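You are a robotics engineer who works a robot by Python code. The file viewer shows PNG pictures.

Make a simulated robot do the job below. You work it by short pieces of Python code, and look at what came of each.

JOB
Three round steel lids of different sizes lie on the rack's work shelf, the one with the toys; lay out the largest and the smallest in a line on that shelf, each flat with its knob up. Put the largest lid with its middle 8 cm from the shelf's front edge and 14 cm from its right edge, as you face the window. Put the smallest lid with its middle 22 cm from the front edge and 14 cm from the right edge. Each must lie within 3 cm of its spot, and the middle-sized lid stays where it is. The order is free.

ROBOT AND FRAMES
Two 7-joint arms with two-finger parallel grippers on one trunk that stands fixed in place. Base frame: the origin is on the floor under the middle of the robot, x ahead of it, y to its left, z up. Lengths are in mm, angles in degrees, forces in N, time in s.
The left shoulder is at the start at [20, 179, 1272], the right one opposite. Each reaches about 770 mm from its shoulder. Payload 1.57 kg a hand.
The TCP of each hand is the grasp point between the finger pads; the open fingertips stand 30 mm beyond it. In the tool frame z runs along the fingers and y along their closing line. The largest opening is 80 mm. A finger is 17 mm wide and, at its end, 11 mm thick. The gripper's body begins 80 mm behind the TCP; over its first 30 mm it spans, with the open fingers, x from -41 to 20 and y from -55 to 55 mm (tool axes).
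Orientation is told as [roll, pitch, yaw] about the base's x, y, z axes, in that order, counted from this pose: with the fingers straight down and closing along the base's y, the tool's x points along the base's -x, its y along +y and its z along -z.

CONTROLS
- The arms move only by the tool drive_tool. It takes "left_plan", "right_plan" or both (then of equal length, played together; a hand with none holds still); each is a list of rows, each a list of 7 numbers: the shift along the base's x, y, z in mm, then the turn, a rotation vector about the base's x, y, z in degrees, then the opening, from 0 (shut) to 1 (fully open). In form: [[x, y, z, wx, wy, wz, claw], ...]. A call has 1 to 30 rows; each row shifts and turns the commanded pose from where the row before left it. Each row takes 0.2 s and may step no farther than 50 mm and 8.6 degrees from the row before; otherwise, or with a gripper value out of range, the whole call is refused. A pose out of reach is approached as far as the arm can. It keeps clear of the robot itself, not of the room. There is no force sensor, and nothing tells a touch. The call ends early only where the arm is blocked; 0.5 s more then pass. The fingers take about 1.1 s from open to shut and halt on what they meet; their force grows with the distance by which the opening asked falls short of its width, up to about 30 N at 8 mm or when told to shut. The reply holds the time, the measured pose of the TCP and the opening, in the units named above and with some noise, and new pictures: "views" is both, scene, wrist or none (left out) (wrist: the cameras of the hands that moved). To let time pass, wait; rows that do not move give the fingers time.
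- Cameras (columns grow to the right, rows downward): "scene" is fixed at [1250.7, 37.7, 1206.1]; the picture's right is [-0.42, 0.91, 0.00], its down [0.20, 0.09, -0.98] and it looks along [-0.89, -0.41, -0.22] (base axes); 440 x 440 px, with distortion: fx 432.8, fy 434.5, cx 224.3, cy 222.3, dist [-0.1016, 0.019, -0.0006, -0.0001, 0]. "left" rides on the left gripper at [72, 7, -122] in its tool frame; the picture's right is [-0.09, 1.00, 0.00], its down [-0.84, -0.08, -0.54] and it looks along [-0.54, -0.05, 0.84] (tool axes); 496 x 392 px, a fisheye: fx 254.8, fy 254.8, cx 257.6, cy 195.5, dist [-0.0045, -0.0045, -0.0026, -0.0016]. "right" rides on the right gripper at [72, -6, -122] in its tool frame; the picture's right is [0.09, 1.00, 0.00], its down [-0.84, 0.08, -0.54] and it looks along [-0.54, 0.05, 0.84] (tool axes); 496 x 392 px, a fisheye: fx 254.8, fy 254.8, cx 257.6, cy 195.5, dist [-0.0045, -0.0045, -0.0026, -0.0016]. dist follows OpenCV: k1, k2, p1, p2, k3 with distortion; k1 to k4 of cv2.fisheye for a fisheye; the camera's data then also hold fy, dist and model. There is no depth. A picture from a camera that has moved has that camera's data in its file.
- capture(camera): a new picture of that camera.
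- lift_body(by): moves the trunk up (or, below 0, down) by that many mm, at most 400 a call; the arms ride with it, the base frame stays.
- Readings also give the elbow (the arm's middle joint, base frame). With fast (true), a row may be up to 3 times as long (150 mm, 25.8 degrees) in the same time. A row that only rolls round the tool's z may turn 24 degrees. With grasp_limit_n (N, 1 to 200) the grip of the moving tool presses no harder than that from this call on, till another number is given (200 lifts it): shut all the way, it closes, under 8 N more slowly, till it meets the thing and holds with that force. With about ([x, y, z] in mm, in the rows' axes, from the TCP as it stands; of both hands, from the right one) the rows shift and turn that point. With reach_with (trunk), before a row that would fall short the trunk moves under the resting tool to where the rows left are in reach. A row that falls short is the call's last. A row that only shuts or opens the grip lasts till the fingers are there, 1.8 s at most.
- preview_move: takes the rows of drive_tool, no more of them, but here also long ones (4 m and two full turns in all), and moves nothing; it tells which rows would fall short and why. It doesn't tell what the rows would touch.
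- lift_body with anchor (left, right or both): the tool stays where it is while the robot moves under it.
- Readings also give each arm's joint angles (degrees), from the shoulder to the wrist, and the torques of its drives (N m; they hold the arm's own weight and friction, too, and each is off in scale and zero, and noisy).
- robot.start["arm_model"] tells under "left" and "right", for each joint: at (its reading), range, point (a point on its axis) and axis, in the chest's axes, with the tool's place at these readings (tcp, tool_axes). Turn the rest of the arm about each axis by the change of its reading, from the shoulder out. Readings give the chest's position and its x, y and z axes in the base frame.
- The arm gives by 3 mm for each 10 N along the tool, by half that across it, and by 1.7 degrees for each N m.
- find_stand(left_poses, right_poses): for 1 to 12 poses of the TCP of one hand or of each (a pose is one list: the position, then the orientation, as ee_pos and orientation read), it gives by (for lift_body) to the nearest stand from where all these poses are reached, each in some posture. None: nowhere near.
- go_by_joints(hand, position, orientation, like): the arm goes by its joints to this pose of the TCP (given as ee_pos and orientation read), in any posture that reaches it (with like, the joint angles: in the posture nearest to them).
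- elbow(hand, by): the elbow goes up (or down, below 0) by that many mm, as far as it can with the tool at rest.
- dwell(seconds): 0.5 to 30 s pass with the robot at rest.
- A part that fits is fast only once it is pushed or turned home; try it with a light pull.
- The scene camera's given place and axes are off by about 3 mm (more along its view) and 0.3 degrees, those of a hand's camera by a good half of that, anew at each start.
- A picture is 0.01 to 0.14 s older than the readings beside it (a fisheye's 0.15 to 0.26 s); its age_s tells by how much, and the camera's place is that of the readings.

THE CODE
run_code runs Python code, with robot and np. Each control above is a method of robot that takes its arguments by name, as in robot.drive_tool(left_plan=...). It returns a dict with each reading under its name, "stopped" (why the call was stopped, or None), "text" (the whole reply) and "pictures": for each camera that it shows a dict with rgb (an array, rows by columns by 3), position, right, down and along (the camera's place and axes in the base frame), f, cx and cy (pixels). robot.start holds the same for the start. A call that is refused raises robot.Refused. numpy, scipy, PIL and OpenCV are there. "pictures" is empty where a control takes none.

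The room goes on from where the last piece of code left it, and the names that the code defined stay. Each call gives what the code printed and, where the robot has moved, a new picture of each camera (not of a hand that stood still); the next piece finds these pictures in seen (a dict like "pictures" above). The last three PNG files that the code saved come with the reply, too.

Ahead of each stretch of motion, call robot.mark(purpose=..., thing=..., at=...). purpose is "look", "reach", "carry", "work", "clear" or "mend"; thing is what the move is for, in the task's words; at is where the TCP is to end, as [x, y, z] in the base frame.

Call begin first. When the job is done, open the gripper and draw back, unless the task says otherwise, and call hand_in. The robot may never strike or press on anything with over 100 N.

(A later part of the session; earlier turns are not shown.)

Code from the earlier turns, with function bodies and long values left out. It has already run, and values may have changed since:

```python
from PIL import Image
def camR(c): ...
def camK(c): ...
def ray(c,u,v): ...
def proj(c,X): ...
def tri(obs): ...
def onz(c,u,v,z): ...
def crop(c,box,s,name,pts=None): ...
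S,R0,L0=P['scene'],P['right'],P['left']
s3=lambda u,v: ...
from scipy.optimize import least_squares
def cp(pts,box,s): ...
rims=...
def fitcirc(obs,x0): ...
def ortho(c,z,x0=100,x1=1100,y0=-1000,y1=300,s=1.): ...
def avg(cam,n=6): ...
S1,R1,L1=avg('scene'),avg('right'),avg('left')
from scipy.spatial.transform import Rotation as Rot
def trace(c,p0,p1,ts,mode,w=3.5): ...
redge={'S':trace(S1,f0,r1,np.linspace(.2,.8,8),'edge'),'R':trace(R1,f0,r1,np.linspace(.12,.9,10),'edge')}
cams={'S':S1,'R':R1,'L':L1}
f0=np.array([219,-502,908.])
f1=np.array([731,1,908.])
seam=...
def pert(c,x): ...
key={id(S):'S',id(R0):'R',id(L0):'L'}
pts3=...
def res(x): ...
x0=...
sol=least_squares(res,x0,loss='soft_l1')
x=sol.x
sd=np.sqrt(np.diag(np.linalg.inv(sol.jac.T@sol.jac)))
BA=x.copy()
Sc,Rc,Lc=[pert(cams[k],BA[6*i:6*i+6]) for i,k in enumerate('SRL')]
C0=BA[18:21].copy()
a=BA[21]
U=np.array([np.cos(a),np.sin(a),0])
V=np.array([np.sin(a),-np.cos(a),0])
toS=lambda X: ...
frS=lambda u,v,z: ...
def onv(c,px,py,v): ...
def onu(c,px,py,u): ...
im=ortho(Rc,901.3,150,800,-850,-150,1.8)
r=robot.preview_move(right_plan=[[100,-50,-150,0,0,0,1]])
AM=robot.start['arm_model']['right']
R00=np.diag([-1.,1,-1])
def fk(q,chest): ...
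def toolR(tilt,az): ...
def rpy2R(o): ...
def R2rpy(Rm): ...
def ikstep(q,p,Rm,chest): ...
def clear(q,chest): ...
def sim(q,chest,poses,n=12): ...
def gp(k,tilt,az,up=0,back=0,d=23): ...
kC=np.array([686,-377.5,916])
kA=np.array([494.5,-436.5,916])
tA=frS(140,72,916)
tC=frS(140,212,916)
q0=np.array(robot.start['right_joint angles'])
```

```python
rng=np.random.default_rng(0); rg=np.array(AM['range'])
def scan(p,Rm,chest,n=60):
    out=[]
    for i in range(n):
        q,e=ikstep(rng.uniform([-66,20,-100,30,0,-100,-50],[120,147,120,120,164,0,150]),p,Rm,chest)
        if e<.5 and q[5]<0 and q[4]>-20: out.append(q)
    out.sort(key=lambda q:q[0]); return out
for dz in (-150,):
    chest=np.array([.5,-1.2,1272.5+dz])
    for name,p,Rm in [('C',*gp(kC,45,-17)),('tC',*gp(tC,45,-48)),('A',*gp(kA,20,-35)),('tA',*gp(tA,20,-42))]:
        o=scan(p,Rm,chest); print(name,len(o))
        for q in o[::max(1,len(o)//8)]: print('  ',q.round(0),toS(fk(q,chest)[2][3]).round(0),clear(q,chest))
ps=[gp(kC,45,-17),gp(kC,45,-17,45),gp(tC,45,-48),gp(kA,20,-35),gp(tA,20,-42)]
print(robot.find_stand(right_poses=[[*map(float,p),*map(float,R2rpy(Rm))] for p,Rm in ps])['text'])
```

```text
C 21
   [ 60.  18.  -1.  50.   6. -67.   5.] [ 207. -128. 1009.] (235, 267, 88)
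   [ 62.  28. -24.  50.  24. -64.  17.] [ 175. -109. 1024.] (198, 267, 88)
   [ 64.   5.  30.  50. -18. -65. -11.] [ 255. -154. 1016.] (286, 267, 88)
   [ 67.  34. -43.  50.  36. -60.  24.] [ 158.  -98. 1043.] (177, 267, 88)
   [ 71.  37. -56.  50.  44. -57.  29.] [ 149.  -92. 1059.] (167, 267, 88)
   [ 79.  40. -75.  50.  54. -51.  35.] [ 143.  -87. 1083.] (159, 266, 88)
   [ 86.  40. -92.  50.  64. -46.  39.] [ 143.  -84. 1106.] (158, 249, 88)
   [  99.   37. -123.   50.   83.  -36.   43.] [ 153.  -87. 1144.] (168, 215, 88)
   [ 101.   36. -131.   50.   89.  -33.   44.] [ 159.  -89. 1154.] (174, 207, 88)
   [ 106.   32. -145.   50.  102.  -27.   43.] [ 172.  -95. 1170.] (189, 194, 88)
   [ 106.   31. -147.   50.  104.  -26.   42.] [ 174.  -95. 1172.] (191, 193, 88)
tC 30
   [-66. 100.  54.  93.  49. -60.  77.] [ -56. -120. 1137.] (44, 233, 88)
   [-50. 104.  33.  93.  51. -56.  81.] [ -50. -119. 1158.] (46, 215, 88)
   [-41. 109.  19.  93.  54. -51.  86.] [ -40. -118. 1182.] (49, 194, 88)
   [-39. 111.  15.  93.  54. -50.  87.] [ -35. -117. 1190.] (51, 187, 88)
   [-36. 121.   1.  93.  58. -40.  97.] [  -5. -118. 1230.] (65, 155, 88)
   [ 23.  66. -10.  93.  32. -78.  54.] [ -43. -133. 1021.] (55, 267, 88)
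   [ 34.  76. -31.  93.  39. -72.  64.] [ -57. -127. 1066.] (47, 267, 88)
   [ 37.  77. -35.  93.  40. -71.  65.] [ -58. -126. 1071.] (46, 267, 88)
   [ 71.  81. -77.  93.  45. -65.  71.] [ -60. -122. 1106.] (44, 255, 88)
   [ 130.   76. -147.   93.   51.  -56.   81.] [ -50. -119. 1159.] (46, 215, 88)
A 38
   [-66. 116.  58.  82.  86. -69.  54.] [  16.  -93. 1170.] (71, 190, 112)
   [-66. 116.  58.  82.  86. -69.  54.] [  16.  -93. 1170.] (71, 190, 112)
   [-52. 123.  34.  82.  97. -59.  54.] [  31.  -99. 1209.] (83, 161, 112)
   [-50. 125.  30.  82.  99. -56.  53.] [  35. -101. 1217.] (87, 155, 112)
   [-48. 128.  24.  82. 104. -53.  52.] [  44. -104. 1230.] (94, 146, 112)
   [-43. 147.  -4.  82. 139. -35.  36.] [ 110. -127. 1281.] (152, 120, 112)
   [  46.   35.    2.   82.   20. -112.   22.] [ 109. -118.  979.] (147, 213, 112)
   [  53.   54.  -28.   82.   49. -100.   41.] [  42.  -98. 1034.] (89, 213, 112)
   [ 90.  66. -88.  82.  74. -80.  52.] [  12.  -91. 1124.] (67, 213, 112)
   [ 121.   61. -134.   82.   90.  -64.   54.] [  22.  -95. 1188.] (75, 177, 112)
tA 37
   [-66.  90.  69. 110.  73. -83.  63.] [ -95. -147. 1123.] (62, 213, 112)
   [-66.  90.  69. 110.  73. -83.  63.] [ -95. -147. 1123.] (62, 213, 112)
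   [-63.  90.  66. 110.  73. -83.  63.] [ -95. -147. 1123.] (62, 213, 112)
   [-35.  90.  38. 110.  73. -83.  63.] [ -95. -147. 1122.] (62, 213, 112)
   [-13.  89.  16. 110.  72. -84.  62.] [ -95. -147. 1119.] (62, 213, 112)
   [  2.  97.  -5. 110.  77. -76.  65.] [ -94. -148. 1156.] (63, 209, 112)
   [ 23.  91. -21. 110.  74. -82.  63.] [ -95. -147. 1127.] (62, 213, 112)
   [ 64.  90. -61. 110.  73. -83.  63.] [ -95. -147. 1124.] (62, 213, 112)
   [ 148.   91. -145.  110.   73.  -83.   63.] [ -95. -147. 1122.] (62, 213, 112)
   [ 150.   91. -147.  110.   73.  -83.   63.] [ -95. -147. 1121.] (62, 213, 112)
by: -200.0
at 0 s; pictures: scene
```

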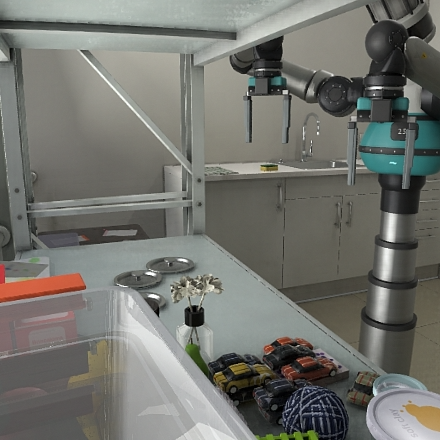

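```python
def rowsfor(p0,R0_,poses,g=.5):
    rows=[]
    for p,Rm in poses:
        rows.append([*map(float,p-p0),*map(float,np.degrees(Rot.from_matrix(Rm@R0_.T).as_rotvec())),g]); p0,R0_=p,Rm
    return rows
pS=np.array(robot.start['right_ee_pos']); RS=rpy2R(robot.start['right_orientation'])
for dz in (-100,-150,-200,-230):
  for tilt in (45,50):
    poses=[gp(kC,tilt,-17,20,50),gp(kC,tilt,-17),gp(kC,tilt,-17,45),gp(tC,tilt,-68,45),gp(tC,tilt,-68),gp(tC,tilt,-68,40,20),gp(kA,20,-50,0,50),gp(kA,20,-50),gp(tA,20,-60)]
    print(dz,tilt,robot.preview_move(right_plan=rowsfor(pS+[0,0,dz],RS,poses))['text'])
```

```text
-100 45 right hand would fall short: row 2, 3 (row 2: joint 1, 2 at its end (1 is at the shoulder); short by 53.0 mm and 0.0 degrees; another posture of the arm reaches the last pose; with reach_with the robot looks for a place from which the rows are in reach)
-100 50 right hand would fall short: row 2, 3 (row 2: joint 1, 2 at its end (1 is at the shoulder); short by 47.0 mm and 0.0 degrees; another posture of the arm reaches the last pose; with reach_with the robot looks for a place from which the rows are in reach)
-150 45 right hand would fall short: row 2, 3 (row 2: joint 1, 2 at its end (1 is at the shoulder); short by 28.0 mm and 0.0 degrees; another posture of the arm reaches the last pose; with reach_with the robot looks for a place from which the rows are in reach)
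-150 50 right hand would fall short: row 2 (row 2: joint 1, 2 at its end (1 is at the shoulder); short by 20.0 mm and 0.0 degrees; another posture of the arm reaches the last pose; with reach_with the robot looks for a place from which the rows are in reach)
-200 45 right hand would fall short: row 2 (row 2: joint 1, 2 at its end (1 is at the shoulder); short by 8.0 mm and 0.0 degrees; another posture of the arm reaches the last pose; with reach_with the robot looks for a place from which the rows are in reach)
-200 50 every row is in reach
-230 45 every row is in reach
-230 50 every row is in reach
at 0 s; pictures: scene
```

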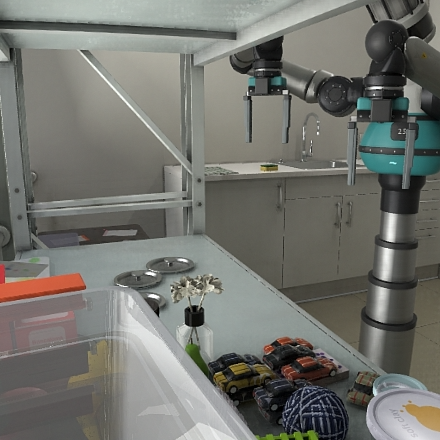

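```python
for dz in (-225,-240,-255):
  for az in (-10,-17,-25):
    poses=[gp(kC,45,az,20,50),gp(kC+[10,-3,-3],45,az),gp(kC,45,az,40),gp(tC,45,-70,40),gp(tC,45,-70),gp(tC,45,-70,40,20),gp(kA,22,-60,0,50),gp(kA,22,-60),gp(tA,22,-65)]
    print(dz,az,robot.preview_move(right_plan=rowsfor(pS+[0,0,dz],RS,poses))['text'][:130])
chest=np.array([.5,-1.2,1272.5-240])
for name,p,Rm in [('tC',*gp(tC,45,-70)),('A',*gp(kA,22,-60)),('tA',*gp(tA,22,-65))]:
    o=scan(p,Rm,chest,40); print(name,len(o))
    for q in o[::max(1,len(o)//6)]: print('  ',q.round(0),toS(fk(q,chest)[2][3]).round(0),clear(q,chest))
```

```text
-225 -10 right hand would fall short: row 2 (row 2: joint 1, 2 at its end (1 is at the shoulder); short by 10.0 mm and 0.0 degrees; another
-225 -17 right hand would fall short: row 2 (row 2: joint 1, 2 at its end (1 is at the shoulder); short by 14.0 mm and 0.0 degrees; another
-225 -25 right hand would fall short: row 2, 3 (row 2: joint 1, 2 at its end (1 is at the shoulder); short by 26.0 mm and 0.0 degrees; anot
-240 -10 right hand would fall short: row 2 (row 2: joint 1, 2 at its end (1 is at the shoulder); short by 7.0 mm and 0.0 degrees; another 
-240 -17 right hand would fall short: row 2 (row 2: joint 1, 2 at its end (1 is at the shoulder); short by 12.0 mm and 0.0 degrees; another
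-240 -25 right hand would fall short: row 2, 3 (row 2: joint 1, 2 at its end (1 is at the shoulder); short by 25.0 mm and 0.0 degrees; anot
-255 -10 right hand would fall short: row 2 (row 2: joint 1, 2 at its end (1 is at the shoulder); short by 5.0 mm and 0.0 degrees; another 
-255 -17 right hand would fall short: row 2 (row 2: joint 1, 2 at its end (1 is at the shoulder); short by 10.0 mm and 0.0 degrees; another
-255 -25 right hand would fall short: row 2, 3 (row 2: joint 1, 2 at its end (1 is at the shoulder); short by 24.0 mm and 0.0 degrees; anot
tC 29
   [-66. 111.  67.  84.  54. -86.  86.] [  -6. -100. 1075.] (62, 267, 88)
   [-52. 115.  47.  84.  60. -80.  89.] [  -2. -104. 1103.] (67, 254, 88)
   [-36. 130.  13.  84.  77. -63.  96.] [  33. -121. 1170.] (96, 205, 88)
   [-36. 147.  -8.  84.  96. -45.  98.] [  93. -142. 1213.] (142, 181, 88)
   [  49.   45.   -6.   84.    2. -107.   48.] [  70. -103.  919.] (109, 267, 75)
   [  54.   56.  -23.   84.   18. -105.   60.] [ 33. -97. 952.] (82, 267, 88)
   [  63.   64.  -42.   84.   30. -101.   69.] [ 11. -94. 986.] (68, 267, 88)
   [ 136.   61. -147.   84.   66.  -75.   92.] [   6. -109. 1127.] (74, 237, 88)
A 20
   [-66. 122.  73.  76.  80. -91.  76.] [  46.  -90. 1098.] (87, 216, 111)
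   [-57. 125.  58.  76.  87. -85.  76.] [  48.  -96. 1121.] (93, 216, 110)
   [-40. 140.  19.  76. 113. -65.  73.] [  81. -126. 1190.] (134, 183, 111)
   [-38. 147.   7.  76. 125. -58.  68.] [ 104. -140. 1210.] (158, 173, 110)
   [  78.   53.  -49.   76.   51. -111.   66.] [  72.  -81. 1011.] (96, 216, 110)
   [  96.   58.  -79.   76.   67. -101.   73.] [  52.  -83. 1057.] (84, 216, 110)
   [ 128.   53. -132.   76.   92.  -81.   76.] [  52. -102. 1137.] (99, 213, 110)
tA 23
   [ -66.   98.   83.  106.   75. -104.   84.] [ -63. -125. 1058.] (69, 216, 111)
   [ -51.   99.   66.  106.   77. -102.   85.] [ -65. -127. 1068.] (70, 216, 111)
   [-20. 105.  29. 106.  84. -93.  86.] [ -67. -138. 1107.] (75, 216, 110)
   [-12. 147. -16. 106. 121. -48.  76.] [  29. -201. 1262.] (133, 175, 110)
   [-11. 112.  14. 106.  89. -84.  87.] [ -62. -148. 1141.] (81, 215, 110)
   [ -8. 132.  -5. 106. 105. -63.  84.] [ -24. -178. 1219.] (106, 189, 110)
   [  73.   80.  -50.  106.   70. -111.   82.] [ -55. -119. 1028.] (68, 216, 110)
   [ 142.   80. -129.  106.   79.  -99.   85.] [ -66. -130. 1079.] (71, 216, 110)
at 0 s; pictures: scene
```

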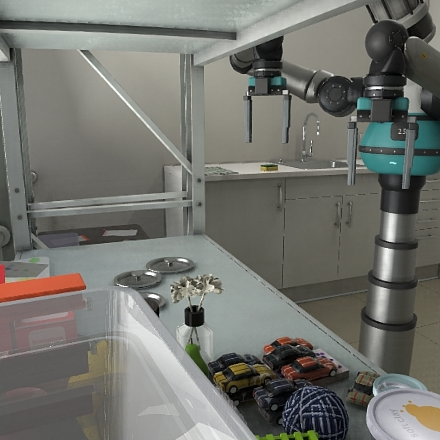

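```python
for dz in (-200,-240):
  for tilt in (45,50):
    for az in (10,0,-8):
      poses=[gp(kC,tilt,az,20,50),gp(kC+[12,-3,-3],tilt,az)]
      print(dz,tilt,az,robot.preview_move(right_plan=rowsfor(pS+[0,0,dz],RS,poses))['text'][:110])
for dz in (-120,):
    chest=np.array([.5,-1.2,1272.5+dz])
    p,Rm=gp(kC,45,-30,30,70)
    o=scan(p,Rm,chest,60)
    for q in o[::max(1,len(o)//10)]: print('  ',q.round(0),toS(fk(q,chest)[2][3]).round(0),clear(q,chest))
    q1,e=ikstep([50,40,-20,75,25,-75,25],p,Rm,chest); print(q1,e)
    for t in np.linspace(0,1,11):
        q=q0+(q1-q0)*t; x,Rx,pts,_=fk(q,chest); print(toS(x).round(0),R2rpy(Rx).round(0),toS(pts[3]).round(0),clear(q,chest))
```

```text
-200 45 10 right hand would fall short: row 2 (row 2: joint 1, 5 at its end (1 is at the shoulder); short by 38.0 mm and 
-200 45 0 right hand would fall short: row 2 (row 2: joint 1, 2 at its end (1 is at the shoulder); short by 20.0 mm and 
-200 45 -8 right hand would fall short: row 2 (row 2: joint 1, 2 at its end (1 is at the shoulder); short by 18.0 mm and 
-200 50 10 right hand would fall short: row 2 (row 2: joint 1, 5 at its end (1 is at the shoulder); short by 31.0 mm and 
-200 50 0 right hand would fall short: row 2 (row 2: joint 1, 2, 5 at its end (1 is at the shoulder); short by 9.0 mm an
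-200 50 -8 right hand would fall short: row 2 (row 2: joint 1, 2 at its end (1 is at the shoulder); short by 7.0 mm and 0
-240 45 10 right hand would fall short: row 2 (row 2: joint 1, 2, 5 at its end (1 is at the shoulder); short by 29.0 mm a
-240 45 0 right hand would fall short: row 2 (row 2: joint 1, 2 at its end (1 is at the shoulder); short by 11.0 mm and 
-240 45 -8 right hand would fall short: row 2 (row 2: joint 1, 2 at its end (1 is at the shoulder); short by 9.0 mm and 0
-240 50 10 right hand would fall short: row 2 (row 2: joint 1, 5 at its end (1 is at the shoulder); short by 17.0 mm and 
-240 50 0 every row is in reach
-240 50 -8 every row is in reach
   [-66. 142.  47.  71.  72. -50.  76.] [ 140.  -95. 1234.] (160, 138, 167)
   [-66. 142.  47.  71.  72. -50.  76.] [ 140.  -95. 1234.] (160, 138, 167)
   [-63. 145.  39.  71.  76. -46.  77.] [ 147. -100. 1246.] (169, 131, 167)
   [-61. 147.  35.  71.  79. -43.  78.] [ 154. -105. 1255.] (177, 127, 167)
   [ 58.  24. -18.  71.   8. -86.  32.] [ 184. -121. 1033.] (211, 188, 167)
   [ 66.  36. -42.  71.  25. -82.  46.] [ 146.  -96. 1071.] (166, 188, 167)
   [ 68.  38. -47.  71.  29. -80.  49.] [ 141.  -93. 1080.] (160, 188, 167)
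   [ 73.  41. -58.  71.  35. -77.  53.] [ 132.  -87. 1100.] (149, 188, 167)
   [ 103.   43. -112.   71.   61.  -60.   70.] [ 126.  -84. 1195.] (143, 166, 167)
   [ 119.   33. -145.   71.   79.  -44.   78.] [ 153. -104. 1253.] (176, 127, 167)
   [ 119.   32. -147.   71.   80.  -43.   78.] [ 156. -106. 1257.] (179, 126, 167)
   [ 120.   32. -147.   71.   80.  -43.   78.] [ 156. -106. 1257.] (180, 126, 167)
[ 60.09  28.86 -26.01  71.25  13.93 -84.82  37.17] 0.0026106237349851863
[ 179. -113. 1066.] [-0.  0. -0.] [ -85. -169. 1266.] (131, 120, 264)
[ 185.  -57. 1067.] [  2. -10.  -6.] [ -97. -161. 1227.] (108, 97, 250)
[ 188.   -5. 1064.] [  5. -18. -12.] [ -99. -153. 1186.] (85, 90, 239)
[ 191.   42. 1056.] [  8. -24. -19.] [ -91. -143. 1147.] (65, 102, 227)
[ 198.   83. 1042.] [ 11. -28. -26.] [ -73. -133. 1112.] (55, 123, 211)
[ 212.  118. 1025.] [ 12. -30. -31.] [ -46. -124. 1081.] (55, 146, 191)
[ 236.  145. 1008.] [ 13. -33. -35.] [ -11. -115. 1058.] (66, 168, 173)
[268. 164. 995.] [ 12. -35. -36.] [  30. -108. 1042.] (87, 184, 158)
[309. 175. 989.] [ 10. -37. -36.] [  75. -105. 1034.] (115, 194, 151)
[356. 179. 994.] [  6. -41. -34.] [ 122. -105. 1035.] (150, 195, 154)
[ 406.  175. 1012.] [  0. -45. -30.] [ 169. -111. 1044.] (194, 188, 167)
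at 0 s; pictures: scene
```

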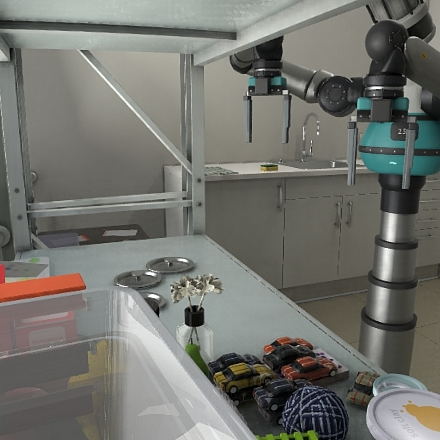

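```python
def show(r):
    print(r['stopped'],r['time'],'tcp',r['right_ee_pos'],r['right_orientation'],'grip',r['right_grip_width'],'q',r['right_joint angles'],'elbow(shelf)',toS(r['right_elbow']).round(0),'chest',r['chest position'],'clear',clear(r['right_joint angles'],np.array(r['chest position'])),'tq',r['right_joint torques'])
robot.mark(purpose='reach',thing='smallest lid',at=[265,-300,945])
r=robot.lift_body(by=-240); show(r); print(r['left_ee_pos'])
R2=avg('right',4); L2=avg('left',4); S2=avg('scene',4)
pC=np.array(r['right_ee_pos']); RC=rpy2R(r['right_orientation'])
for tilt in (47,49):
    print(tilt,robot.preview_move(right_plan=rowsfor(pC,RC,[gp(kC,tilt,-10,20,50),gp(kC+[7,-2,-3],tilt,-10)]))['text'][:130])
```

```text
None 3.6 tcp [265.4, -300.8, 947.0] [0.0, 0.0, 0.0] grip 80.1 q [4.7, 111.3, 11.2, 127.4, 116.5, -89.2, 38.5] elbow(shelf) [ -85. -169. 1148.] chest [-0.5, -0.9, 1033.6] clear (131, 215, 159) tq [2.55, 11.55, 3.62, -3.38, -0.05, 0.11, 0.02]
[470.6, -24.2, 885.4]
47 every row is in reach
49 every row is in reach
at 4 s; pictures: scene, right, left
```

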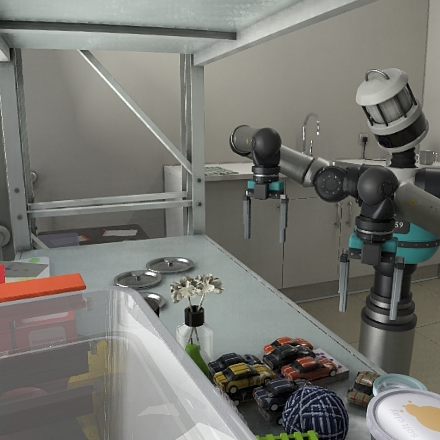

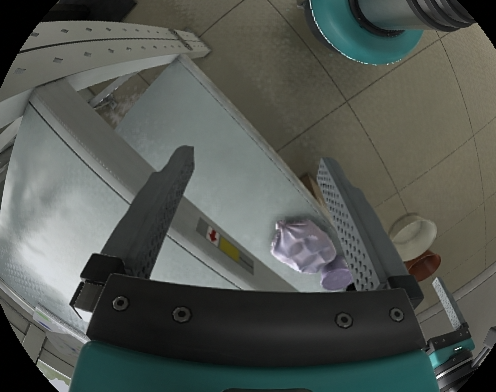

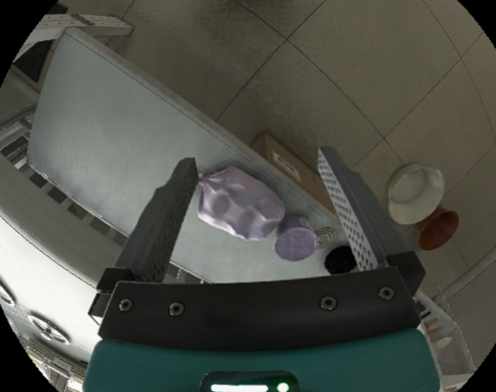

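```python
from scipy.interpolate import PchipInterpolator, CubicSpline
R2c=pert(R2,BA[6:12])
seamR2=trace(R2c,frS(0,0,901.3),frS(700,0,901.3),[.02,.05,.08,.11,.14,.24,.27,.3],'dark',5)
print([onv(R2c,*p,0).round(1) for p in seamR2])
def tiltaz(Rm):
    e=R2rpy(Rm); return -e[1],e[2]
def path(way,n,g0,g1=None,ease=True):
    """way: list of (p, tilt, az); smooth rows along them"""
    W=np.array([[*w[0],w[1],w[2]] for w in way],float)
    d=np.r_[0,np.cumsum(np.linalg.norm(np.diff(W,axis=0)*[1,1,1,3,3],axis=1))]; d/=d[-1]
    f=PchipInterpolator(d,W); t=np.linspace(0,1,n+1)
    s=(.35*t+.65*(3*t**2-2*t**3)) if ease else t
    Q=f(s); poses=[(q[:3],toolR(q[3],q[4])) for q in Q]
    rows=rowsfor(*poses[0],poses[1:],g0)
    if g1 is not None:
        for i,rw in enumerate(rows): rw[6]=float(g0+(g1-g0)*min(1,(i+1)/(.7*n)))
    A=np.array(rows); print('max step',np.linalg.norm(A[:,:3],axis=1).max().round(1),np.linalg.norm(A[:,3:6],axis=1).max().round(1))
    return rows,poses
def check(poses,r):
    q=np.array(r['right_joint angles']); ch=np.array(r['chest position'])
    for p,Rm in poses:
        q,e=ikstep(q,p,Rm,ch); print(toS(p+30*Rm[:,2]).round(0),'cam',toS(p+Rm@[72,-6,-122]).round(0),q.round(0),round(e,1),clear(q,ch))
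TC,AZ=48,-10
pre,_=gp(kC,TC,AZ,12,55)
way=[(pC,0,0),(np.array([400,-325,990.]),22,-4),(pre,TC,AZ)]
rows,poses=path(way,14,1,.5)
check(poses,r); print(robot.preview_move(right_plan=rows)['text'])
crop(R2,(0,60,260,330),4,'a.png',seamR2)
```

```text
[array([ 14.1,   0. , 902.1]), array([ 35.1,  -0. , 902. ]), array([ 56.1,   0. , 902. ]), array([ 77.,  -0., 902.]), array([ 98. ,   0. , 901.9]), array([167.6,  -0. , 903.9]), array([188.9,  -0. , 902. ]), array([209.9,   0. , 901.8])]
max step 35.1 4.7
[ 180. -114.  917.] cam [ 125. -160. 1069.] [  4. 112.  12. 127. 117. -89.  38.] 0.0 (132, 214, 161)
[ 187. -103.  923.] cam [ 128. -154. 1072.] [  3. 113.  13. 126. 116. -88.  38.] 0.0 (130, 207, 161)
[198. -88. 931.] cam [ 135. -145. 1076.] [  2. 114.  15. 123. 115. -86.  37.] 0.0 (129, 198, 161)
[213. -68. 941.] cam [ 143. -133. 1080.] [ -1. 115.  17. 121. 114. -83.  36.] 0.0 (126, 187, 163)
[229. -44. 951.] cam [ 154. -117. 1082.] [ -3. 116.  19. 117. 112. -79.  36.] 0.0 (123, 177, 164)
[248. -17. 959.] cam [ 167.  -99. 1081.] [ -7. 118.  21. 114. 110. -74.  35.] 0.0 (119, 170, 165)
[268.  12. 962.] cam [ 182.  -79. 1075.] [-11. 120.  22. 110. 108. -69.  35.] 0.0 (115, 169, 163)
[289.  42. 963.] cam [ 199.  -57. 1065.] [-17. 122.  24. 106. 105. -63.  36.] 0.0 (112, 173, 160)
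[310.  73. 964.] cam [ 217.  -33. 1056.] [-22. 124.  25. 102. 103. -56.  36.] 0.0 (110, 179, 157)
[331. 103. 965.] cam [ 235.   -9. 1046.] [-28. 127.  27.  96. 101. -51.  37.] 0.0 (110, 183, 153)
[350. 131. 964.] cam [ 253.   14. 1036.] [-33. 130.  28.  91. 100. -45.  38.] 0.0 (112, 186, 149)
[368. 157. 964.] cam [ 270.   36. 1027.] [-38. 132.  30.  85.  99. -41.  38.] 0.0 (116, 189, 144)
[383. 179. 963.] cam [ 285.   55. 1019.] [-43. 135.  31.  79.  99. -38.  38.] 0.0 (122, 193, 139)
[394. 197. 961.] cam [ 297.   70. 1013.] [-47. 137.  32.  74. 100. -35.  37.] 0.0 (128, 198, 136)
[402. 209. 960.] cam [ 305.   80. 1008.] [-50. 138.  34.  70. 101. -34.  36.] 0.0 (134, 202, 133)
every row is in reach
at 4 s; pictures: scene, a.png
```

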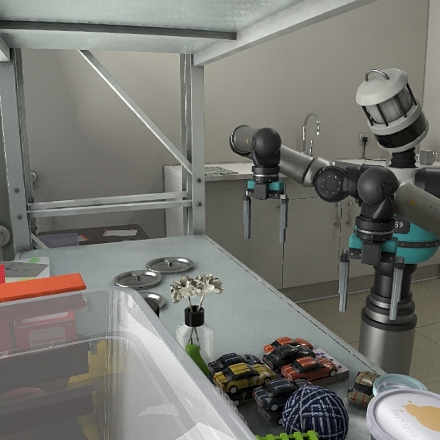

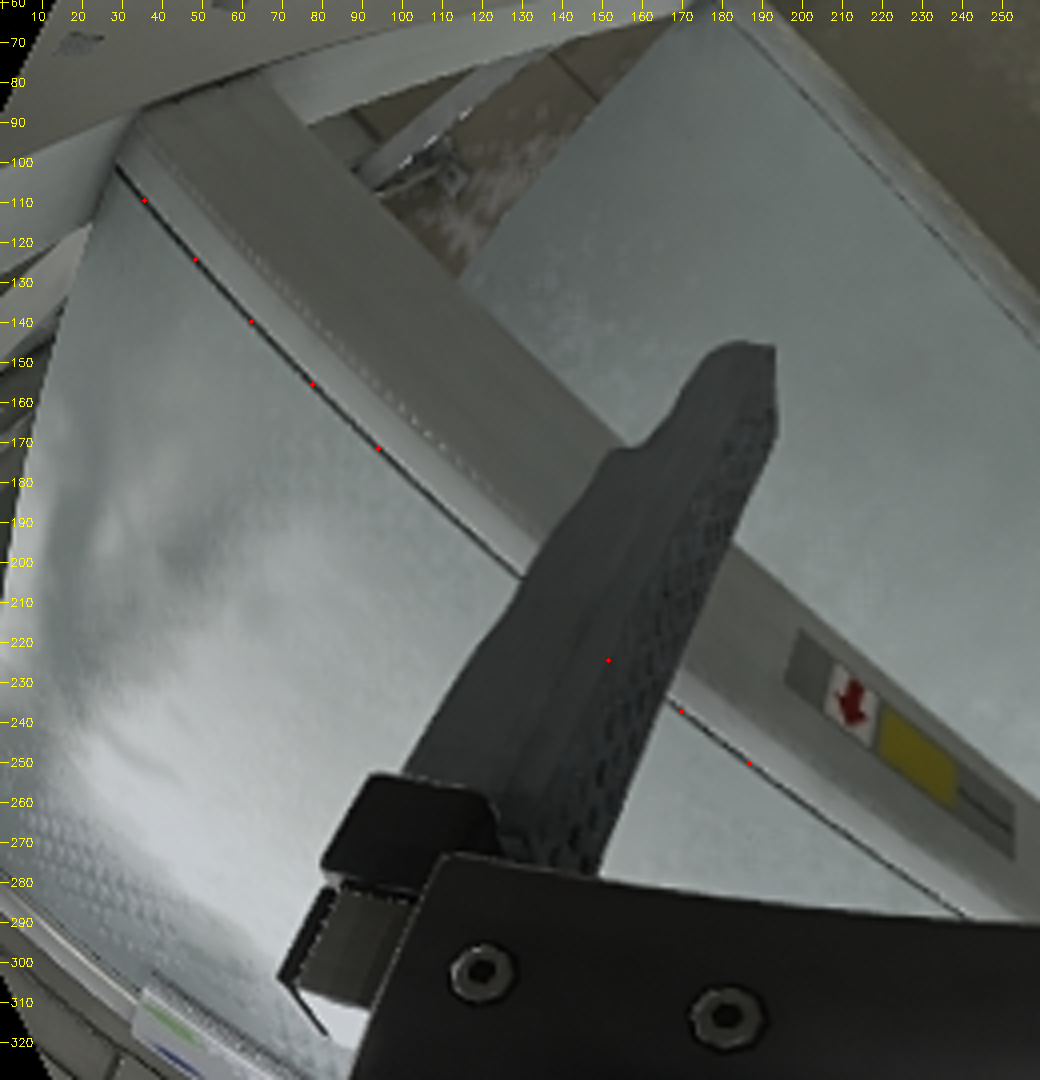

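```python
robot.mark(purpose='reach',thing='smallest lid',at=[float(v) for v in pre])
r=robot.drive_tool(right_plan=rows); show(r); print(pre)
cmd=(pre.copy(),TC,AZ)
R3=avg('right',5); S3=avg('scene',4)
R3c=pert(R3,BA[6:12])
t=np.linspace(0,2*np.pi,24,endpoint=False)
circ=lambda X,rad:np.c_[X[0]+rad*np.cos(t),X[1]+rad*np.sin(t),X[2]+0*t]
pts=np.vstack([proj(R3c,circ(BA[22+4*i:25+4*i],BA[25+4*i])) for i in range(3)]+[proj(R3c,BA[40:].reshape(-1,3))])
crop(R3,(0,0,496,392),3,'a.png',pts)
crop(R3,(180,90,340,210),8,'b.png')
crop(S3,(80,120,380,340),4,'c.png')
```

```text
None 6.7 tcp [630.4, -366.3, 978.3] [0.1, -48.0, -10.1] grip 40.1 q [-50.3, 138.4, 33.4, 70.1, 100.4, -33.8, 36.2] elbow(shelf) [  99. -109. 1162.] chest [-0.5, -0.8, 1033.5] clear (135, 204, 130) tq [10.62, 6.91, 3.37, -5.15, -0.31, 0.8, 0.03]
[ 628.92 -367.43  980.19]
at 7 s; pictures: scene, right, a.png, b.png, c.png
```

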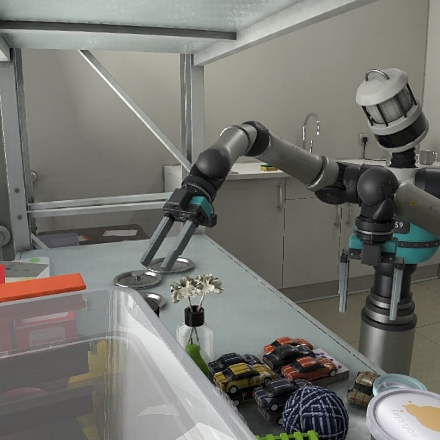

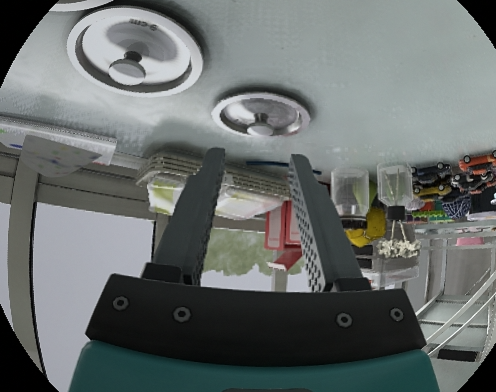

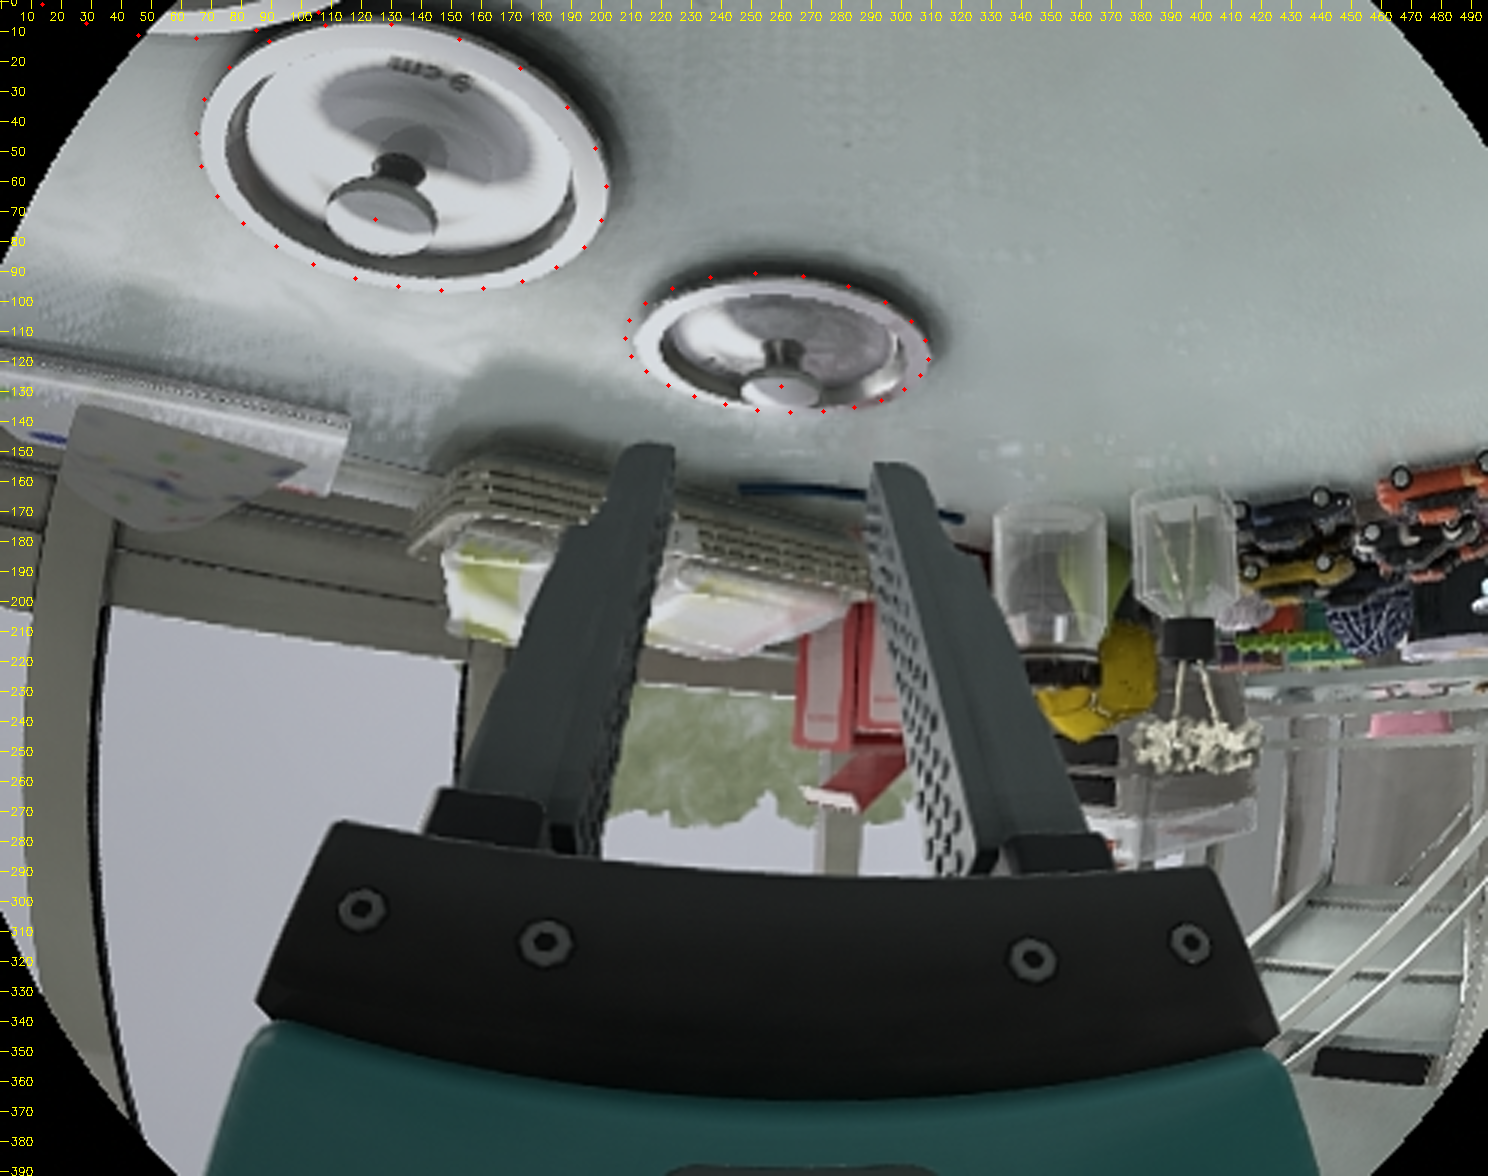

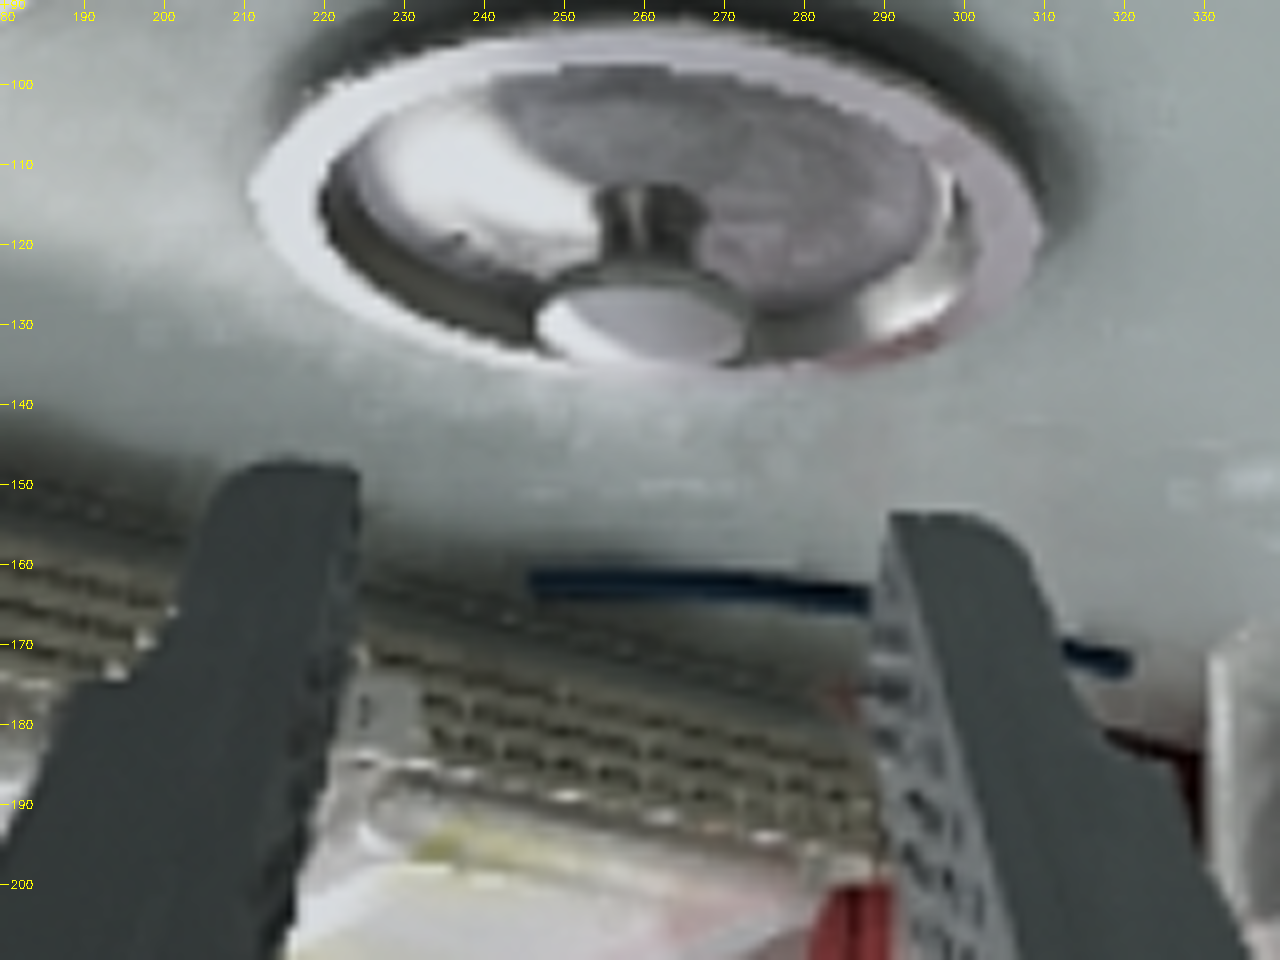

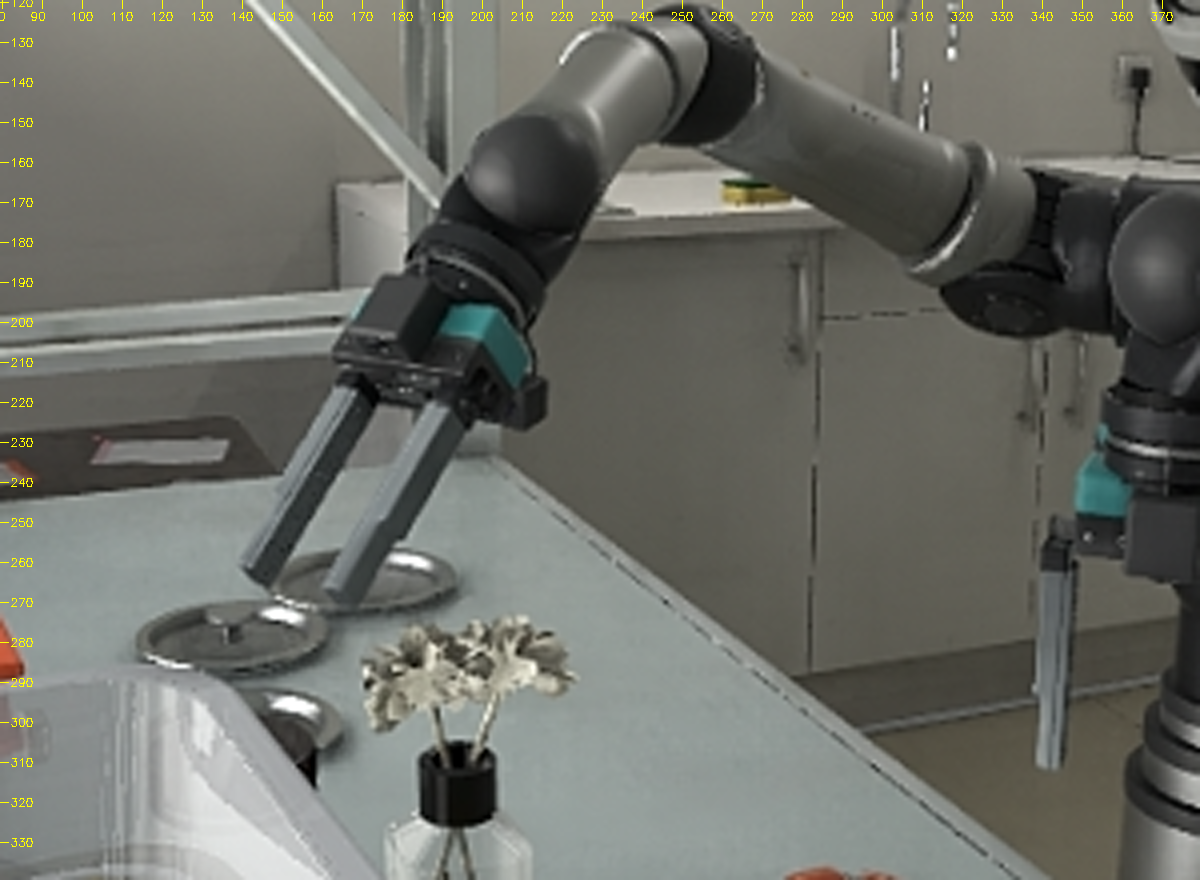

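```python
p3=np.array(r['right_ee_pos']); Rm3=rpy2R(r['right_orientation'])
print('cam in tool',Rm3.T@(R3['position']-p3), Rm3.T@R3['along'])
print('cam in tool start',RS.T@(R1['position']-pS))
for c in (R3,R3c):
    print(proj(c,[p3+Rm3@[8.5,-20.05,30],p3+Rm3@[8.5,20.05,30],p3+Rm3@[-8.5,20.05,30]]))
    print('knob C',tri([(Rc,211,276.7),(Lc,98,237.3),(c,259.8,130.3)]))
    print('knob B',tri([(Rc,177.7,247.3),(Lc,56.7,203),(Sc,137.2,272.7),(c,126.7,74)]))
    print('stem C',tri([(Rc,211,272.7),(Lc,99.6,234.5),(c,260.7,115.7)]))
    rimC=cp([(248,190),(650,26),(1042,235),(650,380),(400,55),(900,90),(350,310),(950,335)],(180,90),8)
    obs=[(Lc,rims['C'][1][1]),(Rc,rims['C'][2][1]),(Sc,rims['C'][0][1]),(c,rimC)]
    xx,rr=fitcirc(obs,np.array([686,-378,907,42.])); print(xx,rr)
    K=onz(c,259.8,130.3,918); print(K,np.linalg.norm(onz(c,246.4,129.3,918)-onz(c,273,131.3,918)))
crop(R3,(55,0,215,110),8,'b.png')
```

```text
cam in tool [  72.45   -6.31 -122.92] [-0.54  0.05  0.84]
cam in tool start [  72.51   -6.97 -123.4 ]
[[228.   148.34]
 [289.33 153.65]
 [285.61 176.29]]
knob C (array([ 684.49, -375.06,  919.49]), [1.4, 1.9, 0.9])
knob B (array([ 595.14, -448.41,  917.88]), [0.8, 2.2, 1.0, 1.5])
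stem C (array([ 685.06, -376.47,  907.04]), [1.4, 0.4, 1.7])
[ 686.67 -376.1   908.45   42.07] [-0.16 -0.57  0.42  0.67 -0.75 -0.59 -0.87 -1.13  0.63  0.04 -0.54 -0.85  0.03  0.33  0.54 -0.54  0.37  0.09 -0.7   0.3   0.61  0.43  0.06  0.25]
[ 689.91 -375.42  918.  ] 22.68872759695395
[[229.62 148.98]
 [291.13 154.36]
 [287.33 177.03]]
knob C (array([ 685.08, -375.75,  918.86]), [1.1, 1.9, 0.8])
knob B (array([ 594.98, -448.59,  917.87]), [0.7, 2.1, 0.9, 1.1])
stem C (array([ 685.66, -377.17,  906.39]), [0.9, 0.4, 1.2])
[ 686.72 -377.1   908.01   42.08] [-0.06 -0.35  0.3   0.4  -0.68 -0.7  -0.5  -0.96  0.25 -0.1  -0.45 -0.92 -0.11  0.07  0.11 -0.66  0.17  0.14 -0.37  0.36  0.56  0.58  0.01  0.43]
[ 688.9 -376.5  918. ] 22.548483849744354
at 7 s; pictures: b.png
```

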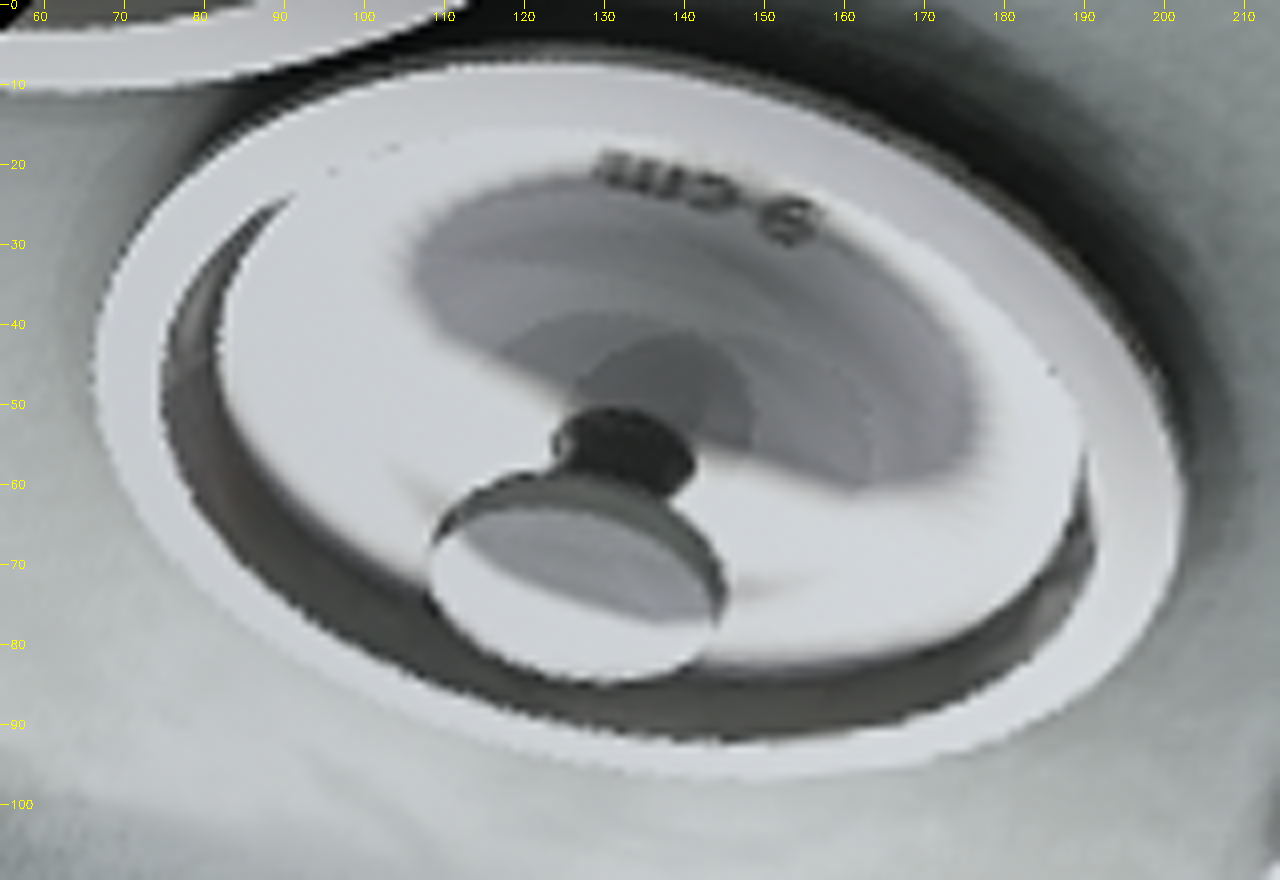

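```python
def cur(r):
    e=r['right_orientation']; return (np.array(r['right_ee_pos']),-e[1],e[2])
kC=np.array([686.3,-375.3,917.7])
OFF=np.array([1.5,0,22.])
gC=kC-toolR(TC,AZ)@OFF
p,ti,az=cur(r)
rows,poses=path([(p,TC,AZ),(gC-22*toolR(TC,AZ)[:,2]+[0,0,4],TC,AZ),(gC,TC,AZ)],7,.5,.42)
print(gC,robot.preview_move(right_plan=rows)['text'])
robot.mark(purpose='reach',thing='smallest lid',at=[float(v) for v in gC])
r=robot.drive_tool(right_plan=rows); show(r)
R4=avg('right',4); S4=avg('scene',4)
p4=np.array(r['right_ee_pos']); Rm4=rpy2R(r['right_orientation'])
pts=np.vstack([proj(R4,circ([686.3,-375.3,919],11.2)),proj(R4,[p4+Rm4@[1.5,s*17,22] for s in (-1,1)])])
crop(R4,(180,110,340,230),8,'a.png',pts)
crop(S4,(110,200,250,330),8,'b.png')
```

```text
max step 11.5 0.0
[ 671.19 -372.64  933.54] every row is in reach
None 8.5 tcp [670.7, -373.8, 933.5] [0.1, -47.8, -10.3] grip 33.6 q [-65.1, 143.0, 40.5, 53.3, 107.6, -31.6, 25.6] elbow(shelf) [ 141.  -97. 1116.] chest [-0.5, -0.9, 1033.5] clear (161, 243, 86) tq [11.79, 5.28, 3.12, -5.4, -0.19, 0.89, 0.04]
at 9 s; pictures: scene, right, a.png, b.png
```

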